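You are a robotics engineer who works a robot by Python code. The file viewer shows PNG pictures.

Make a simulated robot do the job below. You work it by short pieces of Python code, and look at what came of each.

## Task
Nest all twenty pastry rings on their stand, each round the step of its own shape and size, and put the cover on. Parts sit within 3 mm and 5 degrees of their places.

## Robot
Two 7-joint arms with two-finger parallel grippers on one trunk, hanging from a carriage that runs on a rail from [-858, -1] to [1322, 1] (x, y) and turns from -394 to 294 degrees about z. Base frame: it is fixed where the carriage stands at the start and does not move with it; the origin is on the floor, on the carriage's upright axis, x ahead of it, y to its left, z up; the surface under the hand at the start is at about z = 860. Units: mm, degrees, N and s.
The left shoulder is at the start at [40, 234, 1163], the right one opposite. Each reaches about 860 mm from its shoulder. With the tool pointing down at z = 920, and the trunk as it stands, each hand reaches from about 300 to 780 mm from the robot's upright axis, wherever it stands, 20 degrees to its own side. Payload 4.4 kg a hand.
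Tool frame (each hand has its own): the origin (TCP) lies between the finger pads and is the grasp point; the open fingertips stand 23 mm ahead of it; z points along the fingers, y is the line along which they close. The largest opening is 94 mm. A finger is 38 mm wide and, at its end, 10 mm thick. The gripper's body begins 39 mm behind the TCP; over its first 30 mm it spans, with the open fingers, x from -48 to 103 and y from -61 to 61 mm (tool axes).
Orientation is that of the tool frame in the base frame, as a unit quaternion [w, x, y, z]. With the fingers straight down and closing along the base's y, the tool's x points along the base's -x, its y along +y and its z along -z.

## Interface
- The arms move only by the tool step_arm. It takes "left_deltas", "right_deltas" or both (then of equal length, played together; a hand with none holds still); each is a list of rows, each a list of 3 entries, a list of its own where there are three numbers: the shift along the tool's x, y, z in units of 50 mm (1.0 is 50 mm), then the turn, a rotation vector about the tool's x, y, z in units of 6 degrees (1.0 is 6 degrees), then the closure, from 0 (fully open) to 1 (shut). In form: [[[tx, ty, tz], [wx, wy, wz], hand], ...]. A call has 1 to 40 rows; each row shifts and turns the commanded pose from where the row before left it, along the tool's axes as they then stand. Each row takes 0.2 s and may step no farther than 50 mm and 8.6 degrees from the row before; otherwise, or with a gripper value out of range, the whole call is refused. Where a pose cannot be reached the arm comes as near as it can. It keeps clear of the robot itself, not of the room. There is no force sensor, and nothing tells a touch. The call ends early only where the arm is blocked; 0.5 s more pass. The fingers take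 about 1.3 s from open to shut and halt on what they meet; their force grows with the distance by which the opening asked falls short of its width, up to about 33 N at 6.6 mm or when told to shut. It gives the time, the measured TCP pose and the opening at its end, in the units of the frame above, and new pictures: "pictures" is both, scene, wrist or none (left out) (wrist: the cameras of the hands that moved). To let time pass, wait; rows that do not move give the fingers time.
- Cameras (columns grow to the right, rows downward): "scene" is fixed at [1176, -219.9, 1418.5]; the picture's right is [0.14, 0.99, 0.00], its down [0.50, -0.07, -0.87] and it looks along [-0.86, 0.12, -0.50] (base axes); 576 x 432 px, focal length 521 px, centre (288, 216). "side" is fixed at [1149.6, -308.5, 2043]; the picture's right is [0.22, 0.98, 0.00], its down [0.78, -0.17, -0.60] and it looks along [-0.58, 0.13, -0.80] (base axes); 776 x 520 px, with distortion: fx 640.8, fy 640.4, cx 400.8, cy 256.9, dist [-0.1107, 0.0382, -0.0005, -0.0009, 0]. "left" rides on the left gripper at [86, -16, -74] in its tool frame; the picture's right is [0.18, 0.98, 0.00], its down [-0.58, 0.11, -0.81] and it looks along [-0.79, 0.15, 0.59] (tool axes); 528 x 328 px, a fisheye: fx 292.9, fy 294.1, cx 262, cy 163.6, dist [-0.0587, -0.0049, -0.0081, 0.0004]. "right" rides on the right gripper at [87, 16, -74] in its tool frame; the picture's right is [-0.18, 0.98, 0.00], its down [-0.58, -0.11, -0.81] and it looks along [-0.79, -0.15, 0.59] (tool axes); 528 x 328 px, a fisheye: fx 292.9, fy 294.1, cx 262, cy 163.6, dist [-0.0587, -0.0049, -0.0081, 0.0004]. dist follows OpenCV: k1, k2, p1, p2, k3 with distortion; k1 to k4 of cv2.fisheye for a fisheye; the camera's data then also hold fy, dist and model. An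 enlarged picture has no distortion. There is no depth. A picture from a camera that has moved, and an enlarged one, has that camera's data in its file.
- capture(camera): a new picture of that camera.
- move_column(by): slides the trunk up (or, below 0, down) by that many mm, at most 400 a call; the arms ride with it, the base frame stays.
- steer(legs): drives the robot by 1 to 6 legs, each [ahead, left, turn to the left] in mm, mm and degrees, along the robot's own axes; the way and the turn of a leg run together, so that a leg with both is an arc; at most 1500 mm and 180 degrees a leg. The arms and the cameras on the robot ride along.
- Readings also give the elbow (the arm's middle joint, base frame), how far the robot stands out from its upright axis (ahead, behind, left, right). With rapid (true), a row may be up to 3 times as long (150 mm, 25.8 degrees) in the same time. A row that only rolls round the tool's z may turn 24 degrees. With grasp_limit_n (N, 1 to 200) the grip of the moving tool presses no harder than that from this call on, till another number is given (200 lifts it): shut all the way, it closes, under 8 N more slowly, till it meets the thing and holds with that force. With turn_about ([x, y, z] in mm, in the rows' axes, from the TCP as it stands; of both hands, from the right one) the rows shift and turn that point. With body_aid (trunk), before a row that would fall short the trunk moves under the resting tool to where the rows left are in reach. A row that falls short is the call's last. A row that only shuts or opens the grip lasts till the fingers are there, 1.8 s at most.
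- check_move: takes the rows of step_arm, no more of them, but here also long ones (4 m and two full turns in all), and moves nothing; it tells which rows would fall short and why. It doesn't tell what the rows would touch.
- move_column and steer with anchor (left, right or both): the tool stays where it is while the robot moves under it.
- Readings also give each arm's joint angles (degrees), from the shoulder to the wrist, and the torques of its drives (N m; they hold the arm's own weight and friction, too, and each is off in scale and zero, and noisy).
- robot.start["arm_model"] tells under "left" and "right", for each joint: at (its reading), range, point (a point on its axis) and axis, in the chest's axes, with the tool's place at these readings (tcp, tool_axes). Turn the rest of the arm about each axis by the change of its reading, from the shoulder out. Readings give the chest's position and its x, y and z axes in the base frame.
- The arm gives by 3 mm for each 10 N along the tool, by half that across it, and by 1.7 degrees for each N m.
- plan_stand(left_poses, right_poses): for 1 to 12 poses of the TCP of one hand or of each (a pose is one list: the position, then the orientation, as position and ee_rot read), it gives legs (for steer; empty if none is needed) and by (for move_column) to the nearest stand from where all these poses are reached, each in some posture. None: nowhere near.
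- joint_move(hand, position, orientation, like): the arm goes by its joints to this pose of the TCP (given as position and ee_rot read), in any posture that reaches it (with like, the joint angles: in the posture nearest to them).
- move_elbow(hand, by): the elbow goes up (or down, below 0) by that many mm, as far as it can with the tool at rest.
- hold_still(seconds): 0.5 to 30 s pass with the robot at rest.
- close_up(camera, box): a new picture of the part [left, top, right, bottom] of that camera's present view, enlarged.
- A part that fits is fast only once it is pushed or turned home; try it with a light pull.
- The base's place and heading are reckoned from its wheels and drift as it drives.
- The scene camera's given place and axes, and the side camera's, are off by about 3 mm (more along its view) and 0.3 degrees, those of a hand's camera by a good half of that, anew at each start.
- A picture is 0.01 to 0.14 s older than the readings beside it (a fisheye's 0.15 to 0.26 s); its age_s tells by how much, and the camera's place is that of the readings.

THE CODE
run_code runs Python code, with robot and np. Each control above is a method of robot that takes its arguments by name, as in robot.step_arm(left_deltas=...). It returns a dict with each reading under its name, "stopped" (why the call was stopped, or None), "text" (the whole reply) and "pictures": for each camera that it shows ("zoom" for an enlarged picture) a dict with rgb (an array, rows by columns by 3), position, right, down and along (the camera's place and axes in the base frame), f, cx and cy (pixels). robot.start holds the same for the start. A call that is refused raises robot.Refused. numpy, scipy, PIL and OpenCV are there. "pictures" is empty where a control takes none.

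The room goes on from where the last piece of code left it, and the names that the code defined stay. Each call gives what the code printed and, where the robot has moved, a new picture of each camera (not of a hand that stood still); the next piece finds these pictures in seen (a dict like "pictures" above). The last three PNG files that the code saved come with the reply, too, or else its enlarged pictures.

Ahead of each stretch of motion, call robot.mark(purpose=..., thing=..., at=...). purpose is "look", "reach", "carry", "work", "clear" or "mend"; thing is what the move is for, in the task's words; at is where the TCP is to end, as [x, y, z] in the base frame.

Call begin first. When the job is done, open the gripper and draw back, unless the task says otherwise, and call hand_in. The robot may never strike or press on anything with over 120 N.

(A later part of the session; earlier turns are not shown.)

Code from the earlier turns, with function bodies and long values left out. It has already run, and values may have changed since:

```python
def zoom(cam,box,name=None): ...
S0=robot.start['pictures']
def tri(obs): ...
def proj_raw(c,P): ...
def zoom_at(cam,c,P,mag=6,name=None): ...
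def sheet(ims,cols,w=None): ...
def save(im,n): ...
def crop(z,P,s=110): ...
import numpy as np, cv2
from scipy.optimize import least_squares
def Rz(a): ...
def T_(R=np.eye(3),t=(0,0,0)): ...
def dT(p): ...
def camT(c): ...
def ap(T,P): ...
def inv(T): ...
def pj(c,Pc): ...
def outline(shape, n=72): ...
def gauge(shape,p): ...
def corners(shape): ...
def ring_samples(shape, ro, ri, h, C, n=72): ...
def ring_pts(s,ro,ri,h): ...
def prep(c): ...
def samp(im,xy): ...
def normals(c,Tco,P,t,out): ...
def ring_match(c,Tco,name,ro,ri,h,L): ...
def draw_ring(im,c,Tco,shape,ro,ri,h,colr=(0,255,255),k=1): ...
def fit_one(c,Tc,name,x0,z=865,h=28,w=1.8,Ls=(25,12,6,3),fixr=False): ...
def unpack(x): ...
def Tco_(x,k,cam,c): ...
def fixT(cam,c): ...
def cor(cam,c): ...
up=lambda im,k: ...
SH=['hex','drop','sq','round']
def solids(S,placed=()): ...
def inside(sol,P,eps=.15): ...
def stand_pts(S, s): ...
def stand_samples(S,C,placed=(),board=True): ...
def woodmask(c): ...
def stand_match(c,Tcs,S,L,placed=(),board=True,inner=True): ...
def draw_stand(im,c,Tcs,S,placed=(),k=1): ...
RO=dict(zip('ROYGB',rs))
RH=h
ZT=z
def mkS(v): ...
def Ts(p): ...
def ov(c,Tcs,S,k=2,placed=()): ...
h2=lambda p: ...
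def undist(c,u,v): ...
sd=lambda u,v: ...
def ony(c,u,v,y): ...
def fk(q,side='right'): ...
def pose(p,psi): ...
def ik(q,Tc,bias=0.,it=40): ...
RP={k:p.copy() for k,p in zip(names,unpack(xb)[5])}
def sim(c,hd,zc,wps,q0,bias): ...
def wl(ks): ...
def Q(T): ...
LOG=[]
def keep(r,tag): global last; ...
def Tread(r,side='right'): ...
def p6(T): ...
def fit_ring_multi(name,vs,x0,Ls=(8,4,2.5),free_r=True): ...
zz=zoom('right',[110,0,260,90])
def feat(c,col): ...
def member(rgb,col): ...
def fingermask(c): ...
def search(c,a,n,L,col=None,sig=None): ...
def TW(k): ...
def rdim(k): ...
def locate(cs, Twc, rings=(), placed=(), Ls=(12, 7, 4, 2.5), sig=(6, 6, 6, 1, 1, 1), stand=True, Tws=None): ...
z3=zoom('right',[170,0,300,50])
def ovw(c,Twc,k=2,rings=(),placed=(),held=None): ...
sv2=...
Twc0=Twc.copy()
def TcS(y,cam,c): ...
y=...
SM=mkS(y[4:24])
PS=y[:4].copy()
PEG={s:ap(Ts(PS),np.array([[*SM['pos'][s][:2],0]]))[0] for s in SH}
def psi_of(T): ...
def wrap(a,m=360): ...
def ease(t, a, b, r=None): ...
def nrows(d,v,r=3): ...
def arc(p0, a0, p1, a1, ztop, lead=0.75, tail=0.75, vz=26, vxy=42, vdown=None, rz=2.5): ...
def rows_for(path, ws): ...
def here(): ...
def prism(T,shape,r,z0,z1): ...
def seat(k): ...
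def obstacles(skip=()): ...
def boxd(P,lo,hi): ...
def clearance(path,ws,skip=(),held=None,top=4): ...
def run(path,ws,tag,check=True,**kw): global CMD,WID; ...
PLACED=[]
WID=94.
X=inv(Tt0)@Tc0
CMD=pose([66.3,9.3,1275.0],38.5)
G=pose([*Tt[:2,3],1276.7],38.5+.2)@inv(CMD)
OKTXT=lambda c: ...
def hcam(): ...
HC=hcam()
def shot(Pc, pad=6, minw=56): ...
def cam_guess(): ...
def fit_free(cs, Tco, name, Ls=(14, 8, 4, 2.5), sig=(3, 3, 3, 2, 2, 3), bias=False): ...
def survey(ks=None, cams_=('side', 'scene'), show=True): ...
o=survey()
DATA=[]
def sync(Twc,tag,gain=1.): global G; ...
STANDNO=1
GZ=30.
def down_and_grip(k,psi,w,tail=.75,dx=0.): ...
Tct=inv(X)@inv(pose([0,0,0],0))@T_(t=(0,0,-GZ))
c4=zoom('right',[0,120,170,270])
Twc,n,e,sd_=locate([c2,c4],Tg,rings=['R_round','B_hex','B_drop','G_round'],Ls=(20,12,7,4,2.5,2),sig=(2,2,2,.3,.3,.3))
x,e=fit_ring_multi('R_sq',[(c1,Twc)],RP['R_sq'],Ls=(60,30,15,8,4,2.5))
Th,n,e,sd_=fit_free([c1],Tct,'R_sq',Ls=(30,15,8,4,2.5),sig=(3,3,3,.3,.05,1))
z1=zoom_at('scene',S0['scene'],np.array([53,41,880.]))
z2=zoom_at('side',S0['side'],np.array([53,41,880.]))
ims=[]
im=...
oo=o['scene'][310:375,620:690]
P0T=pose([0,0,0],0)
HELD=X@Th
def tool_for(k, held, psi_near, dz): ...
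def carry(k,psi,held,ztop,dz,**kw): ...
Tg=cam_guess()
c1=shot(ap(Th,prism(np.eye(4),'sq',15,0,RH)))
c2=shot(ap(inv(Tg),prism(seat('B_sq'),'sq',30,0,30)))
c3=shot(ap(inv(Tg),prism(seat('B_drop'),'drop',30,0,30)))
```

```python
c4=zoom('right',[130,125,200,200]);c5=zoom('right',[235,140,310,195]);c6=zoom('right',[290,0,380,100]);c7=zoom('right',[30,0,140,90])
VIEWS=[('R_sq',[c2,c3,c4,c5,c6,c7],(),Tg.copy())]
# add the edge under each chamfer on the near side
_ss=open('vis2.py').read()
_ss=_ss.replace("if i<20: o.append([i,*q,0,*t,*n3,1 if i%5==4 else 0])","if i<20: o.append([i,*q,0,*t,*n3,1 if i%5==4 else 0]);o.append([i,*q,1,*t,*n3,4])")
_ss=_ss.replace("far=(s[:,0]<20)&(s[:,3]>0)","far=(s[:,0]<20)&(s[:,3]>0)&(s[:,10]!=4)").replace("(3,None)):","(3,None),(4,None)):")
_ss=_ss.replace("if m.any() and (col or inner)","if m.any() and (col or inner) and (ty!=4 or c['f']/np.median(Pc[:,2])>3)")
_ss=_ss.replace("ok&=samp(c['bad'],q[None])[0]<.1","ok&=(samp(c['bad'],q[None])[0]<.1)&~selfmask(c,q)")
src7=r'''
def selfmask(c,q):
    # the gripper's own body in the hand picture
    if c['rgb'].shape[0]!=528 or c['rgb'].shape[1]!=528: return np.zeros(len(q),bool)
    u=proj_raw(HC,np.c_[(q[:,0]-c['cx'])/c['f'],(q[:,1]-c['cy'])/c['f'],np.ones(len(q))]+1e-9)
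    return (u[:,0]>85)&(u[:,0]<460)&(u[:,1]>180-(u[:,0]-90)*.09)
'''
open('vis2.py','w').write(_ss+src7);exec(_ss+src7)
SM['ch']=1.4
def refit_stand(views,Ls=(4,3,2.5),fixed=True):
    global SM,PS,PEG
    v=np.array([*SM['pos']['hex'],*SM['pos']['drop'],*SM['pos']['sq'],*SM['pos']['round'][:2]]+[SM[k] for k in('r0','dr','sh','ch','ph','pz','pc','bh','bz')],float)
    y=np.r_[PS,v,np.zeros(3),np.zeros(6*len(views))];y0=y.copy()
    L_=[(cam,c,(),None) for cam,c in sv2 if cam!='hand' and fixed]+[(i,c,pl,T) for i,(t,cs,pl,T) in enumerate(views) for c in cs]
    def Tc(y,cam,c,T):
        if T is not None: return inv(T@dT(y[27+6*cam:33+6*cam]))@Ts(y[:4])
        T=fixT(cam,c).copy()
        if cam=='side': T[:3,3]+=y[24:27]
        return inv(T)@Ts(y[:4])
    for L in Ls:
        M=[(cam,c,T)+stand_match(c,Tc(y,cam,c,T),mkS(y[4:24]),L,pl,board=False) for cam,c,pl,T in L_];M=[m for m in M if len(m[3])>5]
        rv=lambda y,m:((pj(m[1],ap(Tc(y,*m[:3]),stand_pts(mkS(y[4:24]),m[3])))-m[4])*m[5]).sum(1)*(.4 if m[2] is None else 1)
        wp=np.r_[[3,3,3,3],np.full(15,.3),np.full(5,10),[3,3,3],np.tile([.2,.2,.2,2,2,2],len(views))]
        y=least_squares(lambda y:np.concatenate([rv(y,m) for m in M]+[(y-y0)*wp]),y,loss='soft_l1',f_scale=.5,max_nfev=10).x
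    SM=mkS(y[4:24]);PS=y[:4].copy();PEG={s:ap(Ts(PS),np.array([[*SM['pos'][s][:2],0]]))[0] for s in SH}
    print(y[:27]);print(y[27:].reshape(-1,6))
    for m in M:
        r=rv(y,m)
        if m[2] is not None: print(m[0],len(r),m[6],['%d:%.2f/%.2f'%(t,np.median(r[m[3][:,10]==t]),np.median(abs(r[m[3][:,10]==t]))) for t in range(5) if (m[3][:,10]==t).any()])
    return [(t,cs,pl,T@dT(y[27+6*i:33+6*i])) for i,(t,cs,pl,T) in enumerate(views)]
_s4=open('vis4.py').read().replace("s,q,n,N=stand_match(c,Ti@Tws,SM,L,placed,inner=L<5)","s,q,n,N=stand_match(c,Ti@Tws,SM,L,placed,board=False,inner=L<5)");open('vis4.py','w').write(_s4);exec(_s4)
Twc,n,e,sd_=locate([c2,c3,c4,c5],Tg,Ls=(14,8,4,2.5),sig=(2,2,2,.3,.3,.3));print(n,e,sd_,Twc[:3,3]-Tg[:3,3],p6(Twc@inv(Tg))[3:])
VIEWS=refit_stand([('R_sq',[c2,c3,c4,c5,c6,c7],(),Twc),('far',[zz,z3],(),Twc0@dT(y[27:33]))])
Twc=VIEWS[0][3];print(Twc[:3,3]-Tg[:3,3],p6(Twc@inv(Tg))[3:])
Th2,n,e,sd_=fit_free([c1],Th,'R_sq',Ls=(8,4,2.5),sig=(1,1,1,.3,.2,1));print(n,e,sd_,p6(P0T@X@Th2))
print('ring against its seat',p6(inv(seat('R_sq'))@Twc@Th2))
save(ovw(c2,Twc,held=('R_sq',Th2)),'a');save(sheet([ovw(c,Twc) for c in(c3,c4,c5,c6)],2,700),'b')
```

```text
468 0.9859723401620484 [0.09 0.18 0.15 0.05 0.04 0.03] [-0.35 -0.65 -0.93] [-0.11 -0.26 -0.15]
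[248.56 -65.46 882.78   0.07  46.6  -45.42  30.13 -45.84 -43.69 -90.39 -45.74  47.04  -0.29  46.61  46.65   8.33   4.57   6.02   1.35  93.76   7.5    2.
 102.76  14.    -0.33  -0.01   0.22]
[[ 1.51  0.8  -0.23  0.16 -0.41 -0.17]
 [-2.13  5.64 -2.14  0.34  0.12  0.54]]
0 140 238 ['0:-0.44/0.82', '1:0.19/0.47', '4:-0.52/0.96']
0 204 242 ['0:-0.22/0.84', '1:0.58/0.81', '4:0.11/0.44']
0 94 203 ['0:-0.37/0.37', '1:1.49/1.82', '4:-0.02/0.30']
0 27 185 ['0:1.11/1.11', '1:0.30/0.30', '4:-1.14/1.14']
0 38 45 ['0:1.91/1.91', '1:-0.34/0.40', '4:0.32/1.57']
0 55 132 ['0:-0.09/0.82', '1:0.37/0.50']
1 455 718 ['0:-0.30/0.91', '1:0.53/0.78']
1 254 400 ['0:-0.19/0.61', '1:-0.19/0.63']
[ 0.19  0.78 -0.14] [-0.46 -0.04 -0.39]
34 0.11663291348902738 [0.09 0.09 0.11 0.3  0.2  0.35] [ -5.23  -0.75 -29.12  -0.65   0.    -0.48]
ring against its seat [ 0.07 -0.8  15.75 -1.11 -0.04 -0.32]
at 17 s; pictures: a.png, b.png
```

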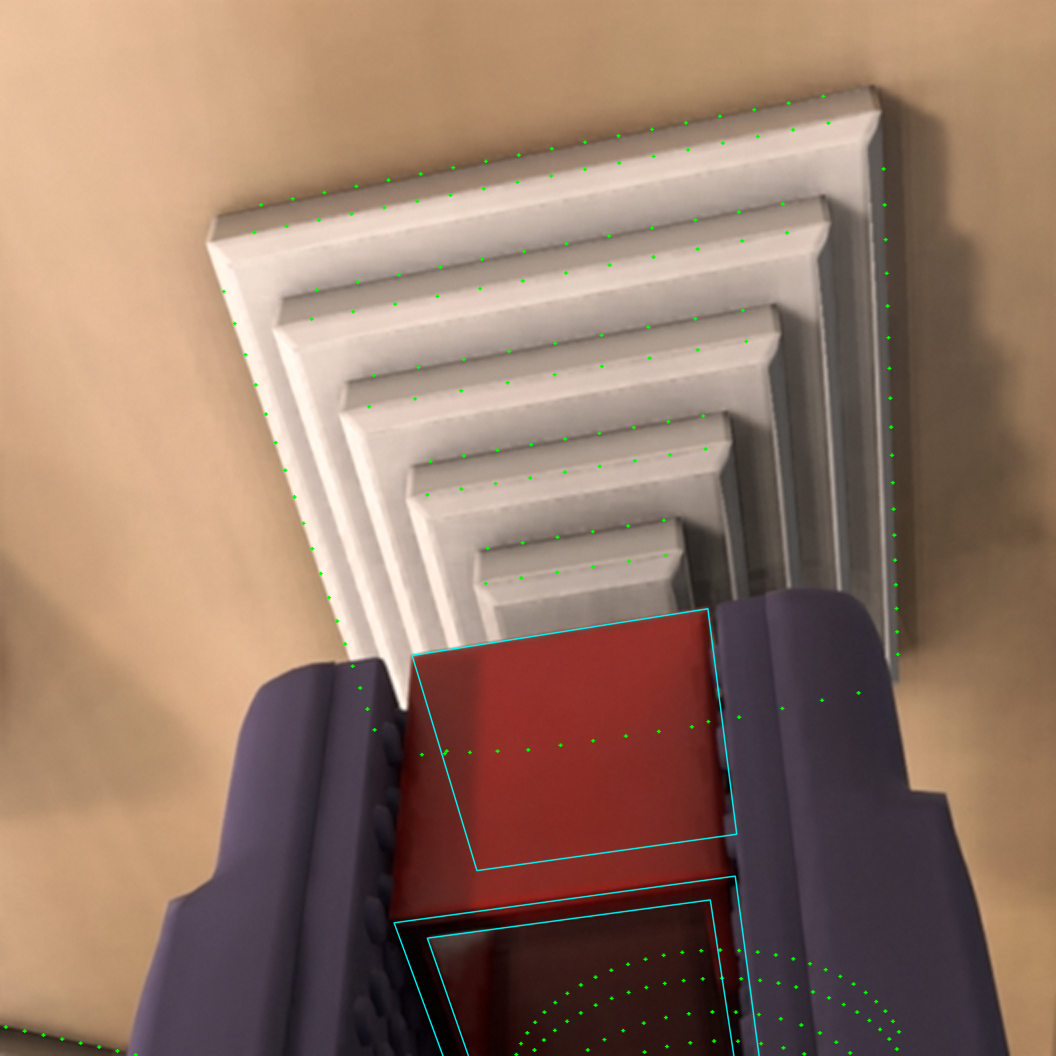

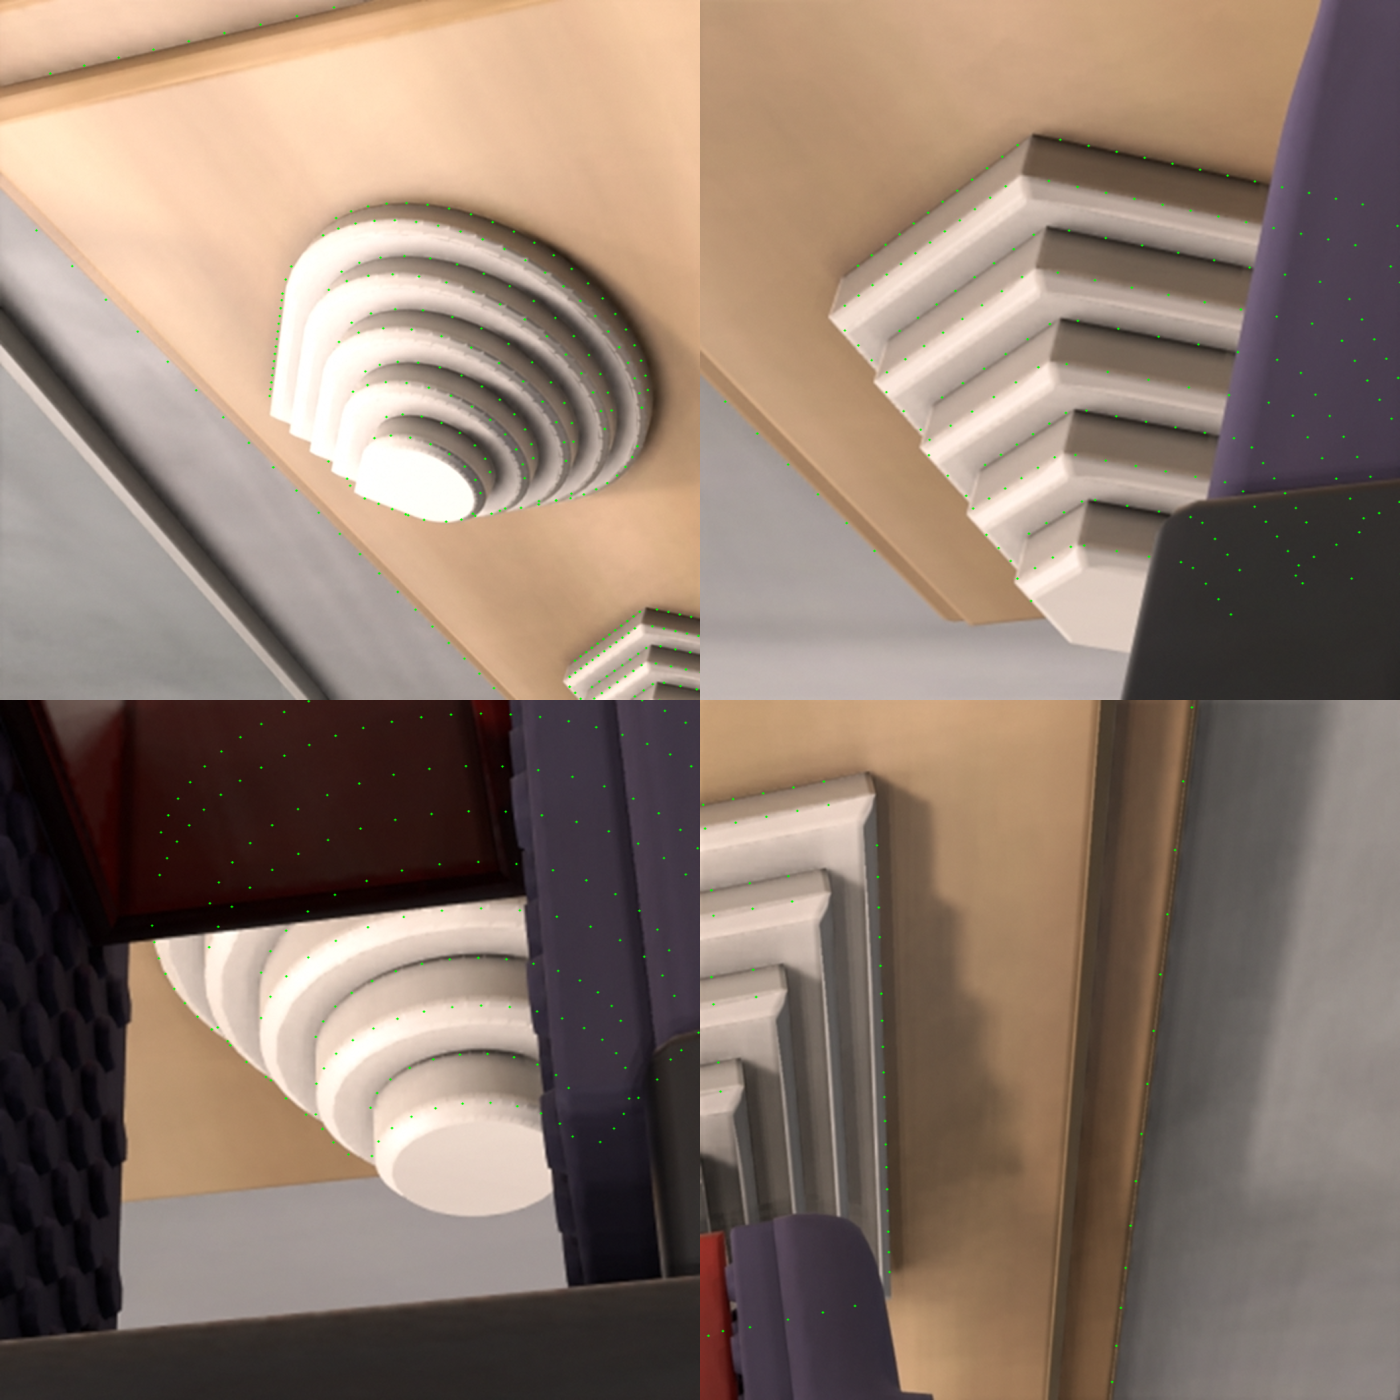

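```python
def lower(k,off,dz=.2,v=9,tag='seat'):
    # off: ring against its seat (seat axes). correct sideways first, then straight down
    S=seat(k);p0,a0=here();L=P0T@HELD
    da=0 if 'round' in k else -off[5]
    d=-(S[:3,:3]@np.r_[off[:2],0])-(Rz(a0+da)-Rz(a0))@np.r_[L[:2,3],0];H=off[2]-dz
    n=int(np.ceil(nrows(H,v,2)));t=np.arange(1,n+1.);s=ease(t,0,2,1)
    path=np.c_[p0[0]+d[0]*s,p0[1]+d[1]*s,p0[2]-H*ease(t,0,n,2),a0+da*s]
    path=np.r_[path,path[-1:]]
    return run(path,np.zeros(len(path)),tag+' '+k)
sync(Twc,'hover R_sq');HELD=X@Th2
off=p6(inv(seat('R_sq'))@Twc@Th2)
r=lower('R_sq',off)
Tg=cam_guess()
c1=shot(ap(Th,prism(np.eye(4),'sq',15,0,RH)));c2=shot(ap(inv(Tg),prism(seat('B_sq'),'sq',30,0,30)));c3=shot(ap(inv(Tg),prism(seat('B_drop'),'drop',30,0,30)));c4=shot(ap(inv(Tg),prism(seat('B_hex'),'hex',26,0,30)))
Twc,n,e,sd_=locate([c2,c3,c4],Tg,Ls=(8,4,4,3,2.5),sig=(2,2,2,.2,.2,.3));print(n,e,sd_,Twc[:3,3]-Tg[:3,3],p6(Twc@inv(Tg))[3:])
Th3,n,e,sd_=fit_free([c1],Th2,'R_sq',Ls=(8,4,2.5),sig=(1,1,1,.3,.2,1));print(n,e,sd_,p6(P0T@X@Th3))
print('ring against its seat',p6(inv(seat('R_sq'))@Twc@Th3))
save(ovw(c2,Twc,held=('R_sq',Th3)),'a')
```

```text
seat R_sq t=18.3 stop: None [209.6, -19.4, 935.0] [0.0, -0.001, 1.0, 0.001] w 21.9 q [ 56  52 -72  67  75 -73  52] el [-9.0, -247.8, 1199.3]
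   reading-cmd (base) [1.46 0.69 0.58] rot(tool) [-0.11 -0.    0.33] rows 5
379 0.894356868094956 [0.15 0.41 0.24 0.13 0.07 0.07] [ 1.4  -1.09  1.69] [ 0.4   0.49 -0.13]
40 0.13824141160846914 [0.08 0.12 0.1  0.3  0.22 0.34] [ -5.23  -0.68 -29.15  -0.7    0.04  -0.42]
ring against its seat [ 0.47 -0.28  1.05 -0.3   0.52  0.32]
at 18 s; pictures: scene, right, side, a.png
```

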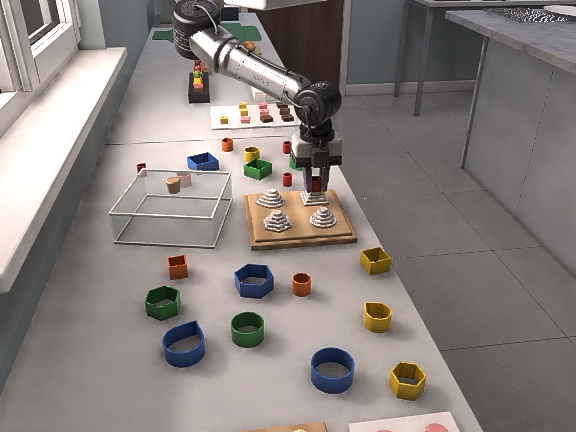

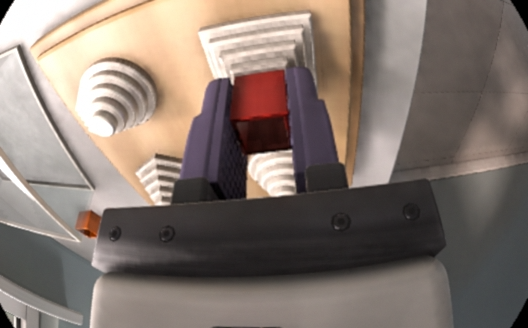

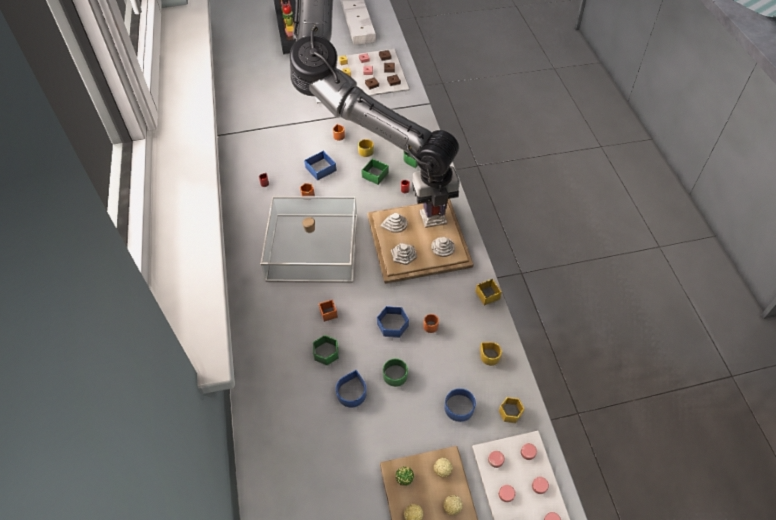

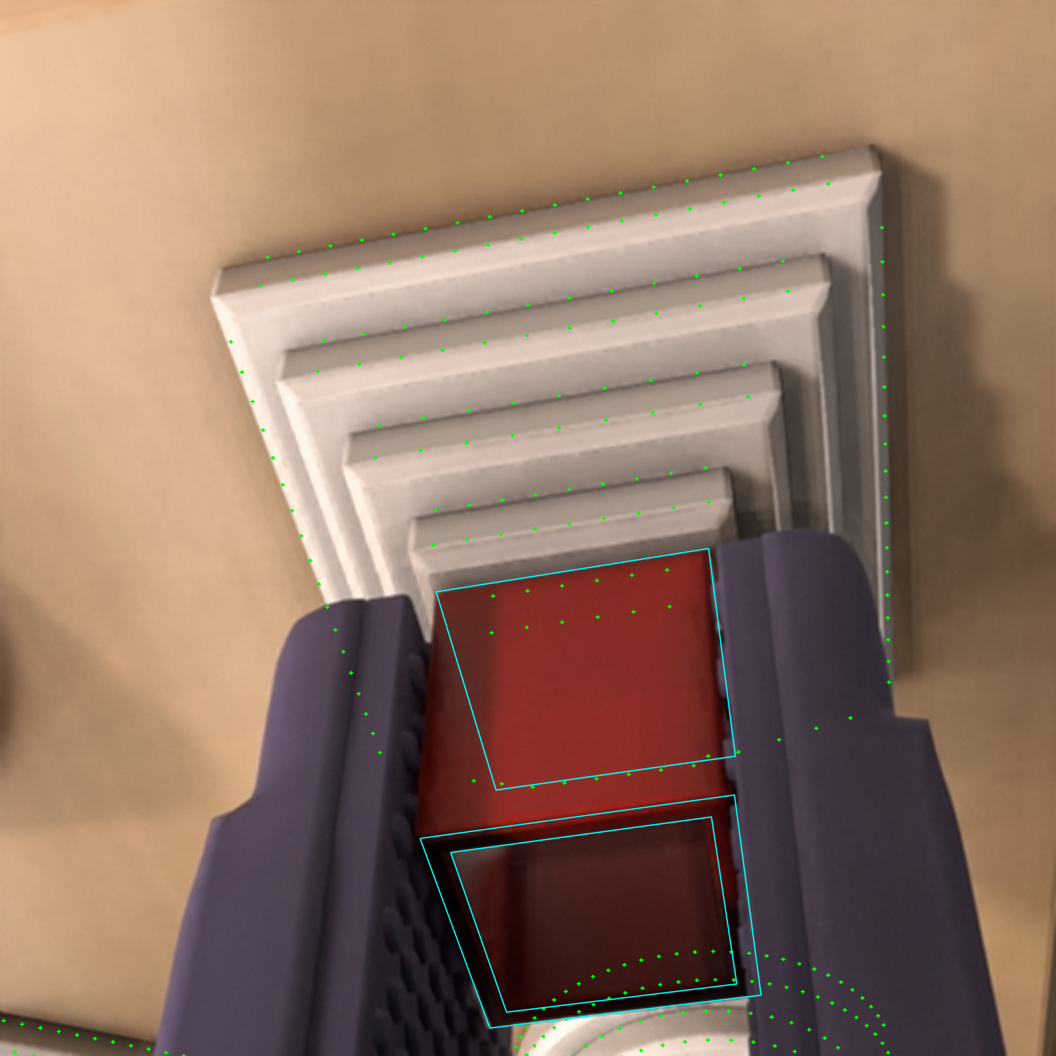

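```python
_ss=open('vis2.py').read()
_ss=_ss.replace("rr=np.where(l==2,r-ch,r)","rr=np.where(l==2,r-(S.get('chh',ch) if i<20 else ch),r)").replace("l=1 if -f<hgt else 2","l=1 if -f<hgt*S.get('chh',ch)/max(ch,.1) else 2")
open('vis2.py','w').write(_ss);exec(_ss)
def pj(c,Pc): return np.c_[c['cx']-.5+c['f']*Pc[:,0]/Pc[:,2],c['cy']-.5+c['f']*Pc[:,1]/Pc[:,2]]
KEYS=('r0','dr','sh','ch','chh')
def refit_stand(views,Ls=(4,3,2.5),wfix=.3):
    global SM,PS,PEG
    SM.setdefault('chh',SM['ch'])
    v=np.array([*SM['pos']['hex'],*SM['pos']['drop'],*SM['pos']['sq'],*SM['pos']['round'][:2]]+[SM[k] for k in KEYS],float)
    def mk(v):
        S=dict(SM);S['pos']={'hex':tuple(v[0:3]),'drop':tuple(v[3:6]),'sq':tuple(v[6:9]),'round':(v[9],v[10],0)};S.update(zip(KEYS,v[11:16]));return S
    y=np.r_[PS,v,np.zeros(3),np.zeros(6*len(views))];y0=y.copy()
    L_=[(cam,c,(),None) for cam,c in sv2 if cam!='hand' and wfix]+[(i,c,pl,T) for i,(t,cs,pl,T) in enumerate(views) for c in cs]
    def Tc(y,cam,c,T):
        if T is not None: return inv(T@dT(y[23+6*cam:29+6*cam]))@Ts(y[:4])
        T=fixT(cam,c).copy()
        if cam=='side': T[:3,3]+=y[20:23]
        return inv(T)@Ts(y[:4])
    for L in Ls:
        M=[(cam,c,T)+stand_match(c,Tc(y,cam,c,T),mk(y[4:20]),L,pl,board=False) for cam,c,pl,T in L_];M=[m for m in M if len(m[3])>5]
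        rv=lambda y,m:((pj(m[1],ap(Tc(y,*m[:3]),stand_pts(mk(y[4:20]),m[3])))-m[4])*m[5]).sum(1)*(wfix if m[2] is None else 1)
        wp=np.r_[[3,3,3,3],np.full(16,.3),[3,3,3],np.tile([.2,.2,.2,1,1,1],len(views))]
        y=least_squares(lambda y:np.concatenate([rv(y,m) for m in M]+[(y-y0)*wp]),y,loss='soft_l1',f_scale=.5,max_nfev=10).x
    SM=mk(y[4:20]);PS=y[:4].copy();PEG={s:ap(Ts(PS),np.array([[*SM['pos'][s][:2],0]]))[0] for s in SH}
    print(y[:23]);print(y[23:].reshape(-1,6))
    for m in M:
        r=rv(y,m)
        if m[2] is not None: print(m[0],len(r),m[6],['%d:%d %.2f/%.2f'%(t,(m[3][:,10]==t).sum(),np.median(r[m[3][:,10]==t]),np.median(abs(r[m[3][:,10]==t]))) for t in range(5) if (m[3][:,10]==t).any()])
    return [(t,cs,pl,T@dT(y[23+6*i:29+6*i])) for i,(t,cs,pl,T) in enumerate(views)]
SM['ch']=1.55;SM['chh']=1.3
VIEWS=refit_stand([VIEWS[0],('R_sq seat',[c2,c3,c4],(),Twc)],Ls=(4,4,4,3,3,3,2.5,2.5),wfix=.2)
for (t,cs,pl,T),Thh in zip(VIEWS,(Th2,Th3)): print(t,p6(inv(seat('R_sq'))@T@Thh),'tool tilt',p6(T@inv(X)@inv(P0T))[3:])
def resid_img(c,Twc,placed=(),k=2,L=4):
    im=up(c['rgb'],k).copy();Tcs=inv(Twc)@Ts(PS);s,q,n,N=stand_match(c,Tcs,SM,L,placed,board=False)
    a=pj(c,ap(Tcs,stand_pts(SM,s)));r=((q-a)*n).sum(1)
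    for p,nn,rr,t in zip(a,n,r,s[:,10]):
        p0=(p+.5)*k-.5;cv2.line(im,tuple(p0.astype(int).tolist()),tuple((p0+nn*rr*10*k/2).astype(int).tolist()),{0:(255,0,0),1:(0,255,0),4:(0,0,255)}[int(t)],2)
    return im
save(sheet([resid_img(c,VIEWS[0][3]) for c in VIEWS[0][1][:4]],2,750),'a')
```

```text
[248.58 -65.46 882.95   0.07  46.89 -45.41  29.92 -45.42 -43.66 -89.83 -45.26  47.21  -0.08  46.99  46.82   8.31   4.59   5.95   1.39   1.16  -0.25  -0.04
   0.15]
[[-0.43  0.99 -0.08  0.17  0.13  0.21]
 [ 1.98 -1.23  0.03 -0.59 -0.72 -0.11]]
0 140 262 ['0:36 -0.02/0.28', '1:50 0.12/0.52', '4:54 -0.16/0.20']
0 202 242 ['0:62 -0.05/0.69', '1:47 0.35/1.02', '4:93 0.36/0.69']
0 92 201 ['0:32 -0.62/0.62', '1:17 1.07/1.08', '4:43 -0.08/0.47']
0 27 185 ['0:10 -0.22/0.26', '1:5 -0.08/0.20', '4:12 0.27/0.56']
0 38 52 ['0:6 -0.04/0.22', '1:22 -0.21/0.37', '4:10 -0.60/0.60']
0 54 133 ['0:36 -0.14/0.94', '1:18 -0.02/0.41']
1 138 247 ['0:35 0.01/0.29', '1:47 -0.22/0.51', '4:56 -0.17/0.24']
1 194 257 ['0:57 -0.07/0.85', '1:46 0.63/0.96', '4:91 0.12/0.75']
1 54 233 ['0:14 -1.13/1.13', '1:12 0.96/0.96', '4:28 -0.02/0.25']
R_sq [-0.2  -1.01 16.49 -0.84  0.08 -0.55] tool tilt [-0.19  0.08 -0.08]
R_sq seat [ 0.38 -0.23  1.07 -0.91  0.04 -0.42] tool tilt [-0.2   0.   -0.01]
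at 18 s; pictures: a.png
```

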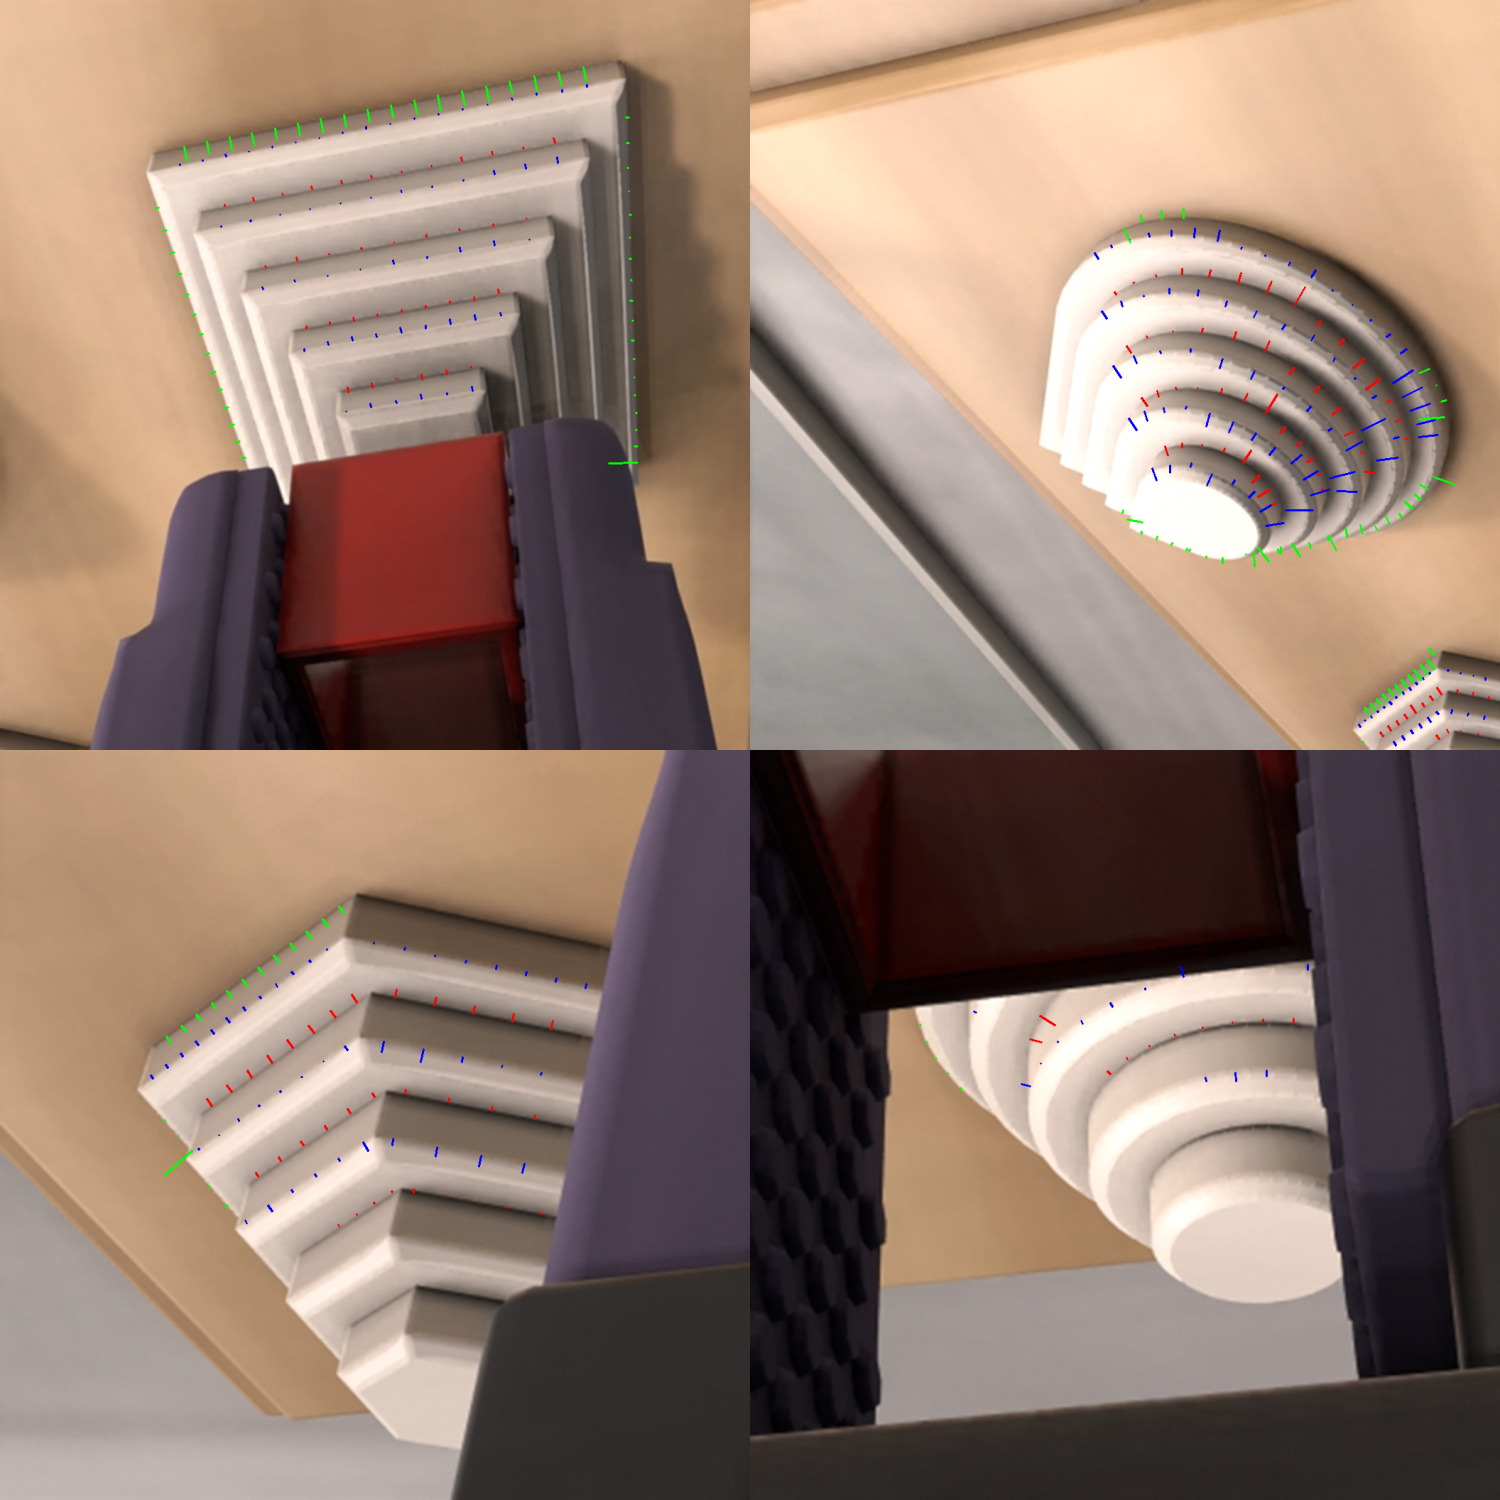

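```python
SM['sh']=6.0;SM['dr']=4.6;SM['r0']=8.3
src8=r'''
SIZE={'R':'smallest','O':'second smallest','Y':'middle','G':'second largest','B':'largest'};SHN={'sq':'square','hex':'hexagonal','round':'round','drop':'drop-shaped'}
def thing(k): return SIZE[k[0]]+' '+SHN[k[2:]]+' pastry ring'
def rb(p): return [round(float(v),1) for v in ap(inv(G),np.array(p,float)[None])[0]]
HOV=63.
def reach(k,psi,ztop=975,lead=.7,tail=.55,dry=False,rel=None):
    # let go of the ring rel (if any), then swing to just above ring k
    p0,a0=here();w1=2*RO[k[0]]+17;w0=2*RO[rel[0]]+13 if rel else WID
    if rel and abs(w1-w0)<5: w0=w1
    path=arc(p0,a0,[*RP[k][:2],ZT+HOV],psi,ztop,lead=lead,tail=tail);path=np.r_[path,path[-1:]]
    ws=np.where(np.arange(len(path))>=4,w1,w0).astype(float)
    cl=clearance(path,ws);print('clear',cl,len(path))
    if dry: return path
    assert cl[0][1][0]>3.5
    if rel:
        robot.mark(purpose='clear',thing=thing(rel),at=rb(path[2,:3]))
        run(np.array([[*p0,a0]]),[w0],'open '+rel,check=False)
    robot.mark(purpose='reach',thing=thing(k),at=rb([*RP[k][:2],ZT+GZ]))
    return run(path,ws,'reach '+k)
def see_ring(k):
    # the ring under the hand: its place, as the hand camera sees it
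    global G
    Tg=cam_guess();T0=inv(Tg)@TW(k);c=shot(ap(T0,prism(np.eye(4),k[2:],RO[k[0]]+6,0,RH)))
    T1,n,e,sd_=fit_free([c],T0,k,Ls=(45,25,12,6,3,2.5),sig=(5,5,2,.15,.15,4))
    d=p6(inv(TW(k))@Tg@T1);dw=(Tg@T1)[:3,3]-TW(k)[:3,3];print('see',k,'n',n,'res %.2f'%e,'off(world)',dw,'yaw %.1f'%d[5])
    im=up(c['rgb'],2).copy();draw_ring(im,c,T1,k[2:],*rdim(k),k=2);IM['see']=im
    assert n>=40 and e<.9 and np.linalg.norm(dw)<7,'ring not as expected'
    G=T_(t=-dw)@G;RP[k][2]+=0 if 'round' in k else d[5]
    return d
def grip(k,psi,gz=None):
    global HELD
    gz=gz or GZ;p0,a0=here();w=2*RO[k[0]]+17
    if k[2:] in('sq','hex'): psi=psi+wrap(RP[k][2]-90-psi,90 if k[2:]=='sq' else 60)
    tgt=np.r_[RP[k][:2],ZT+gz]-Rz(psi)@[0,PADY,0];n=5;t=np.arange(1,n+1.);s=ease(t,0,2,1)
    path=np.c_[p0[0]+(tgt[0]-p0[0])*s,p0[1]+(tgt[1]-p0[1])*s,p0[2]+(tgt[2]-p0[2])*ease(t,0,n,2),a0+(psi-a0)*s]
    ws=np.r_[np.full(n,WID),0];cl=clearance(path,ws[:-1]);print('clear',cl);assert cl[0][1][0]>3
    r=run(np.r_[path,path[-1:]],ws,'grip '+k,grasp_limit_n=12)
    assert abs(r['right_gripper_width']-2*RO[k[0]])<2.5,'width'
    T0=inv(cam_guess())@TW(k);HELD=X@see_held(k,T0,(2,1,1,.25,.25,2),(20,10,5,2.5))
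def see_held(k,T0,sig,Ls):
    c=shot(ap(T0,prism(np.eye(4),k[2:],RO[k[0]]+3,0,RH)))
    T1,n,e,sd_=fit_free([c],T0,k,Ls=Ls,sig=sig);print('held',k,'n',n,'res %.2f'%e,p6(P0T@X@T1),'sd',sd_[:3])
    im=up(c['rgb'],2).copy();draw_ring(im,c,T1,k[2:],*rdim(k),k=2);IM['held']=im
    assert n>=18 and e<.9
    return T1
def hover_dz(k): return 16. if k[0]=='R' else 6*'ROYGB'.index(k[0])+RH+7
def carry(k,psi,ztop=975,lead=.7,tail=.4,dry=False):
    p0,a0=here();p1,a1=tool_for(k,HELD,psi,hover_dz(k))
    path=arc(p0,a0,p1,a1,ztop,lead=lead,tail=tail);path=np.r_[path,path[-1:]];w=2*RO[k[0]]
    cl=clearance(path,np.full(len(path),w),skip=(k,),held=(k,HELD));print('clear',cl,len(path))
    if dry: return path
    assert cl[0][1][0]>4
    robot.mark(purpose='carry',thing=thing(k),at=rb(p1-[0,0,hover_dz(k)]))
    return run(path,np.zeros(len(path)),'carry '+k)
def see_seat(k,Ls=(14,8,4,4,3,2.5)):
    global HELD
    Tg=cam_guess();Th=see_held(k,inv(X)@HELD,(1,.5,.7,.25,.5,1),(8,4,2.5));HELD=X@Th;cs=[]
    for s in [k[2:]]+[s for s in SH if s!=k[2:]]:
        if s!=k[2:] and 'B_'+s in PLACED: continue
        Pc=ap(inv(Tg),prism(seat('B_'+s),s,29,0,24));u=proj_raw(HC,Pc).mean(0)
        if Pc[:,2].min()<30 or not(0<u[0]<528 and -25<u[1]<200): continue
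        c=shot(Pc)
        if c: cs.append(c)
    Twc,n,e,sd_=locate(cs,Tg,placed=tuple(PLACED),Ls=Ls,sig=(2,2,1.5,.1,.1,.3))
    off=p6(inv(seat(k))@Twc@Th);print('stand: views',len(cs),'n',n,'res %.2f'%e,'sd',sd_[:3],'cam-guess',Twc[:3,3]-Tg[:3,3],p6(Twc@inv(Tg))[3:]);print('OFF',k,off)
    VIEWS.append((k,cs,tuple(PLACED),Twc));IM['stand']=ovw(cs[0],Twc,placed=tuple(PLACED),held=(k,Th))
    IM['stand2']=ovw(cs[-1],Twc,placed=tuple(PLACED))
    assert n>40 and e<1.2 and np.linalg.norm(Twc[:3,3]-Tg[:3,3])<6
    sync(Twc,k);return off
def show(*ks): save(sheet([IM[k] for k in ks],2 if len(ks)>1 else 1,700),'a')
'''
open('job.py','w').write(src8);exec(src8)
IM={};PADY=-.7
sync(VIEWS[1][3],'seat R_sq')
PLACED.append('R_sq')
r=reach('R_round',0,ztop=972,rel='R_sq')
d=see_ring('R_round');show('see')
```

```text
clear [('R_sq', (7.9, 'tip', 2.0)), ('peg_sq', (10.4, 'tip', 0.5)), ('R_round', (15.3, 'tip', 13.0)), ('G_sq', (34.4, 'tip', 13.0))] 13
open R_sq t=19.1 stop: None [209.7, -19.4, 934.9] [0.0, -0.001, 1.0, 0.001] w 38.5 q [ 56  52 -72  67  75 -73  52] el [-5.0, -243.3, 1200.2]
   reading-cmd (base) [1.56 0.69 0.48] rot(tool) [-0.11 -0.    0.33] rows 1
reach R_round t=22.0 stop: None [82.1, -61.4, 922.0] [0.0, 0.002, 1.0, 0.001] w 38.5 q [ 46  66 -74  99  69 -68  73] el [-35.5, -335.0, 1217.7]
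   reading-cmd (base) [-0.23  0.56 -0.15] rot(tool) [-0.11  0.    0.03] rows 13
see R_round n 79 res 0.25 off(world) [ 1.58 -0.3   1.03] yaw 0.0
at 22 s; pictures: scene, right, side, a.png
```

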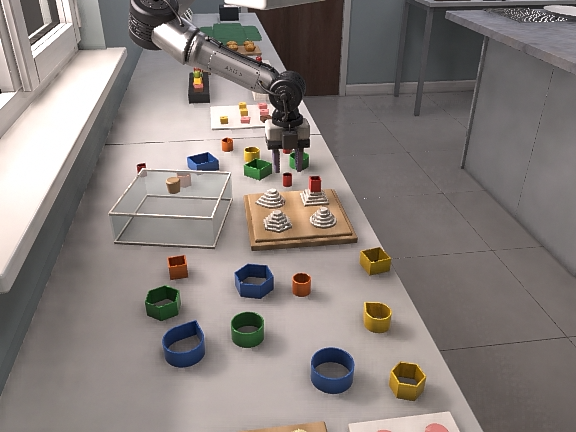

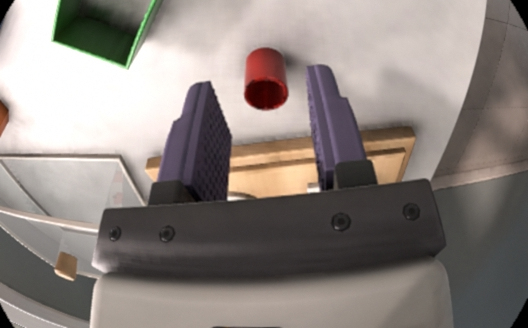

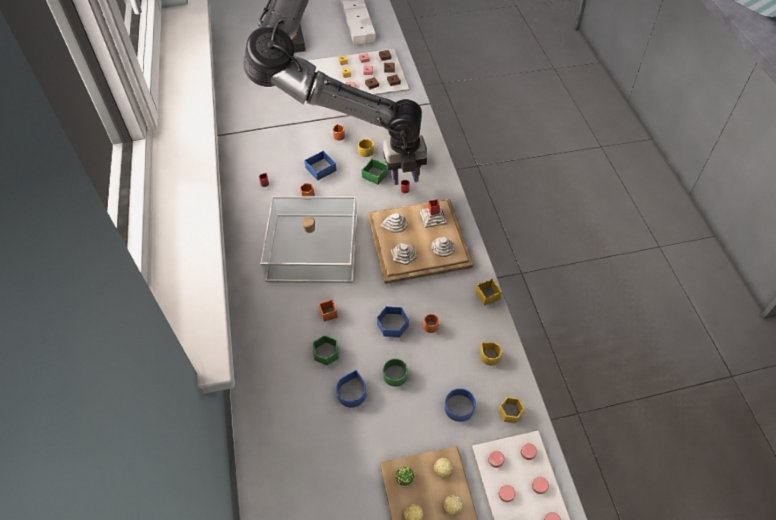

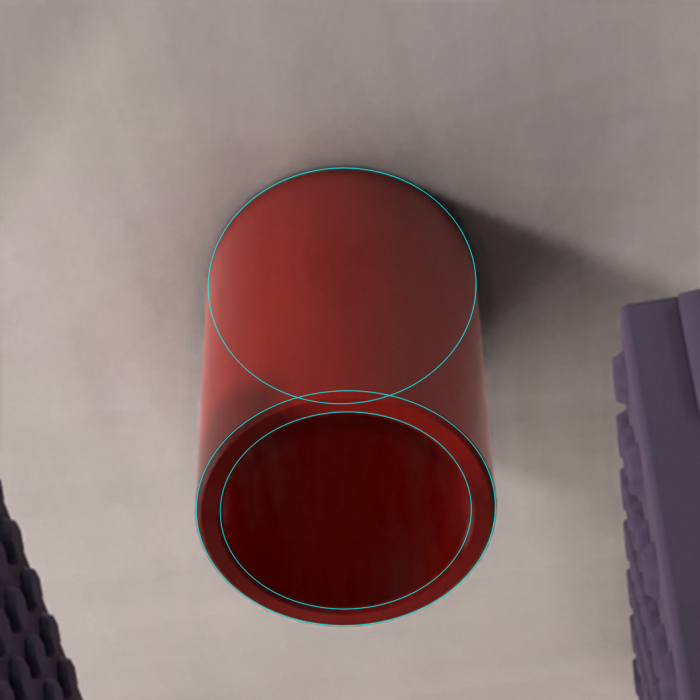

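```python
grip('R_round',0)
r=carry('R_round',0,ztop=975,lead=.6,tail=.3)
off=see_seat('R_round');show('held','stand','stand2')
```

```text
clear [('R_round', (7.8, 'tip', 2.5)), ('G_sq', (28.9, 'finger', 5.0)), ('G_drop', (41.7, 'cam', 5.0)), ('board', (43.6, 'tip', 3.5))]
grip R_round t=25.2 stop: None [84.9, -62.6, 888.9] [-0.001, 0.002, 1.0, 0.001] w 22.0 q [ 44  64 -75  94  67 -65  71] el [-35.6, -326.8, 1200.0]
   reading-cmd (base) [ 0.98 -1.03 -1.28] rot(tool) [-0.11  0.11  0.03] rows 6
held R_round n 53 res 0.46 [ -1.36  -0.5  -30.68  -0.04  -0.04  -0.  ] sd [0.11 0.06 0.12]
clear [('R_sq', (10.0, 'ring', 8.0)), ('peg_round', (10.0, 'ring', 13.0)), ('peg_sq', (31.4, 'ring', 8.5)), ('G_sq', (35.1, 'finger', 0.5))] 14
carry R_round t=28.2 stop: None [296.9, -19.2, 953.3] [-0.001, 0.002, 1.0, 0.001] w 22.0 q [ 64  38 -68  29  75 -75  28] el [10.0, -138.6, 1206.4]
   reading-cmd (base) [-0.82  1.84  1.16] rot(tool) [-0.11  0.11  0.03] rows 14
held R_round n 44 res 0.16 [ -1.04  -0.54 -30.81   0.06  -0.21   0.  ] sd [0.09 0.05 0.16]
stand: views 3 n 396 res 0.86 sd [0.31 0.29 0.15] cam-guess [-0.9   2.16  1.96] [-0.41  0.08 -0.41]
OFF R_round [-0.83  0.73 17.81 -0.36 -0.13 -0.48]
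at 28 s; pictures: scene, right, side, a.png
```

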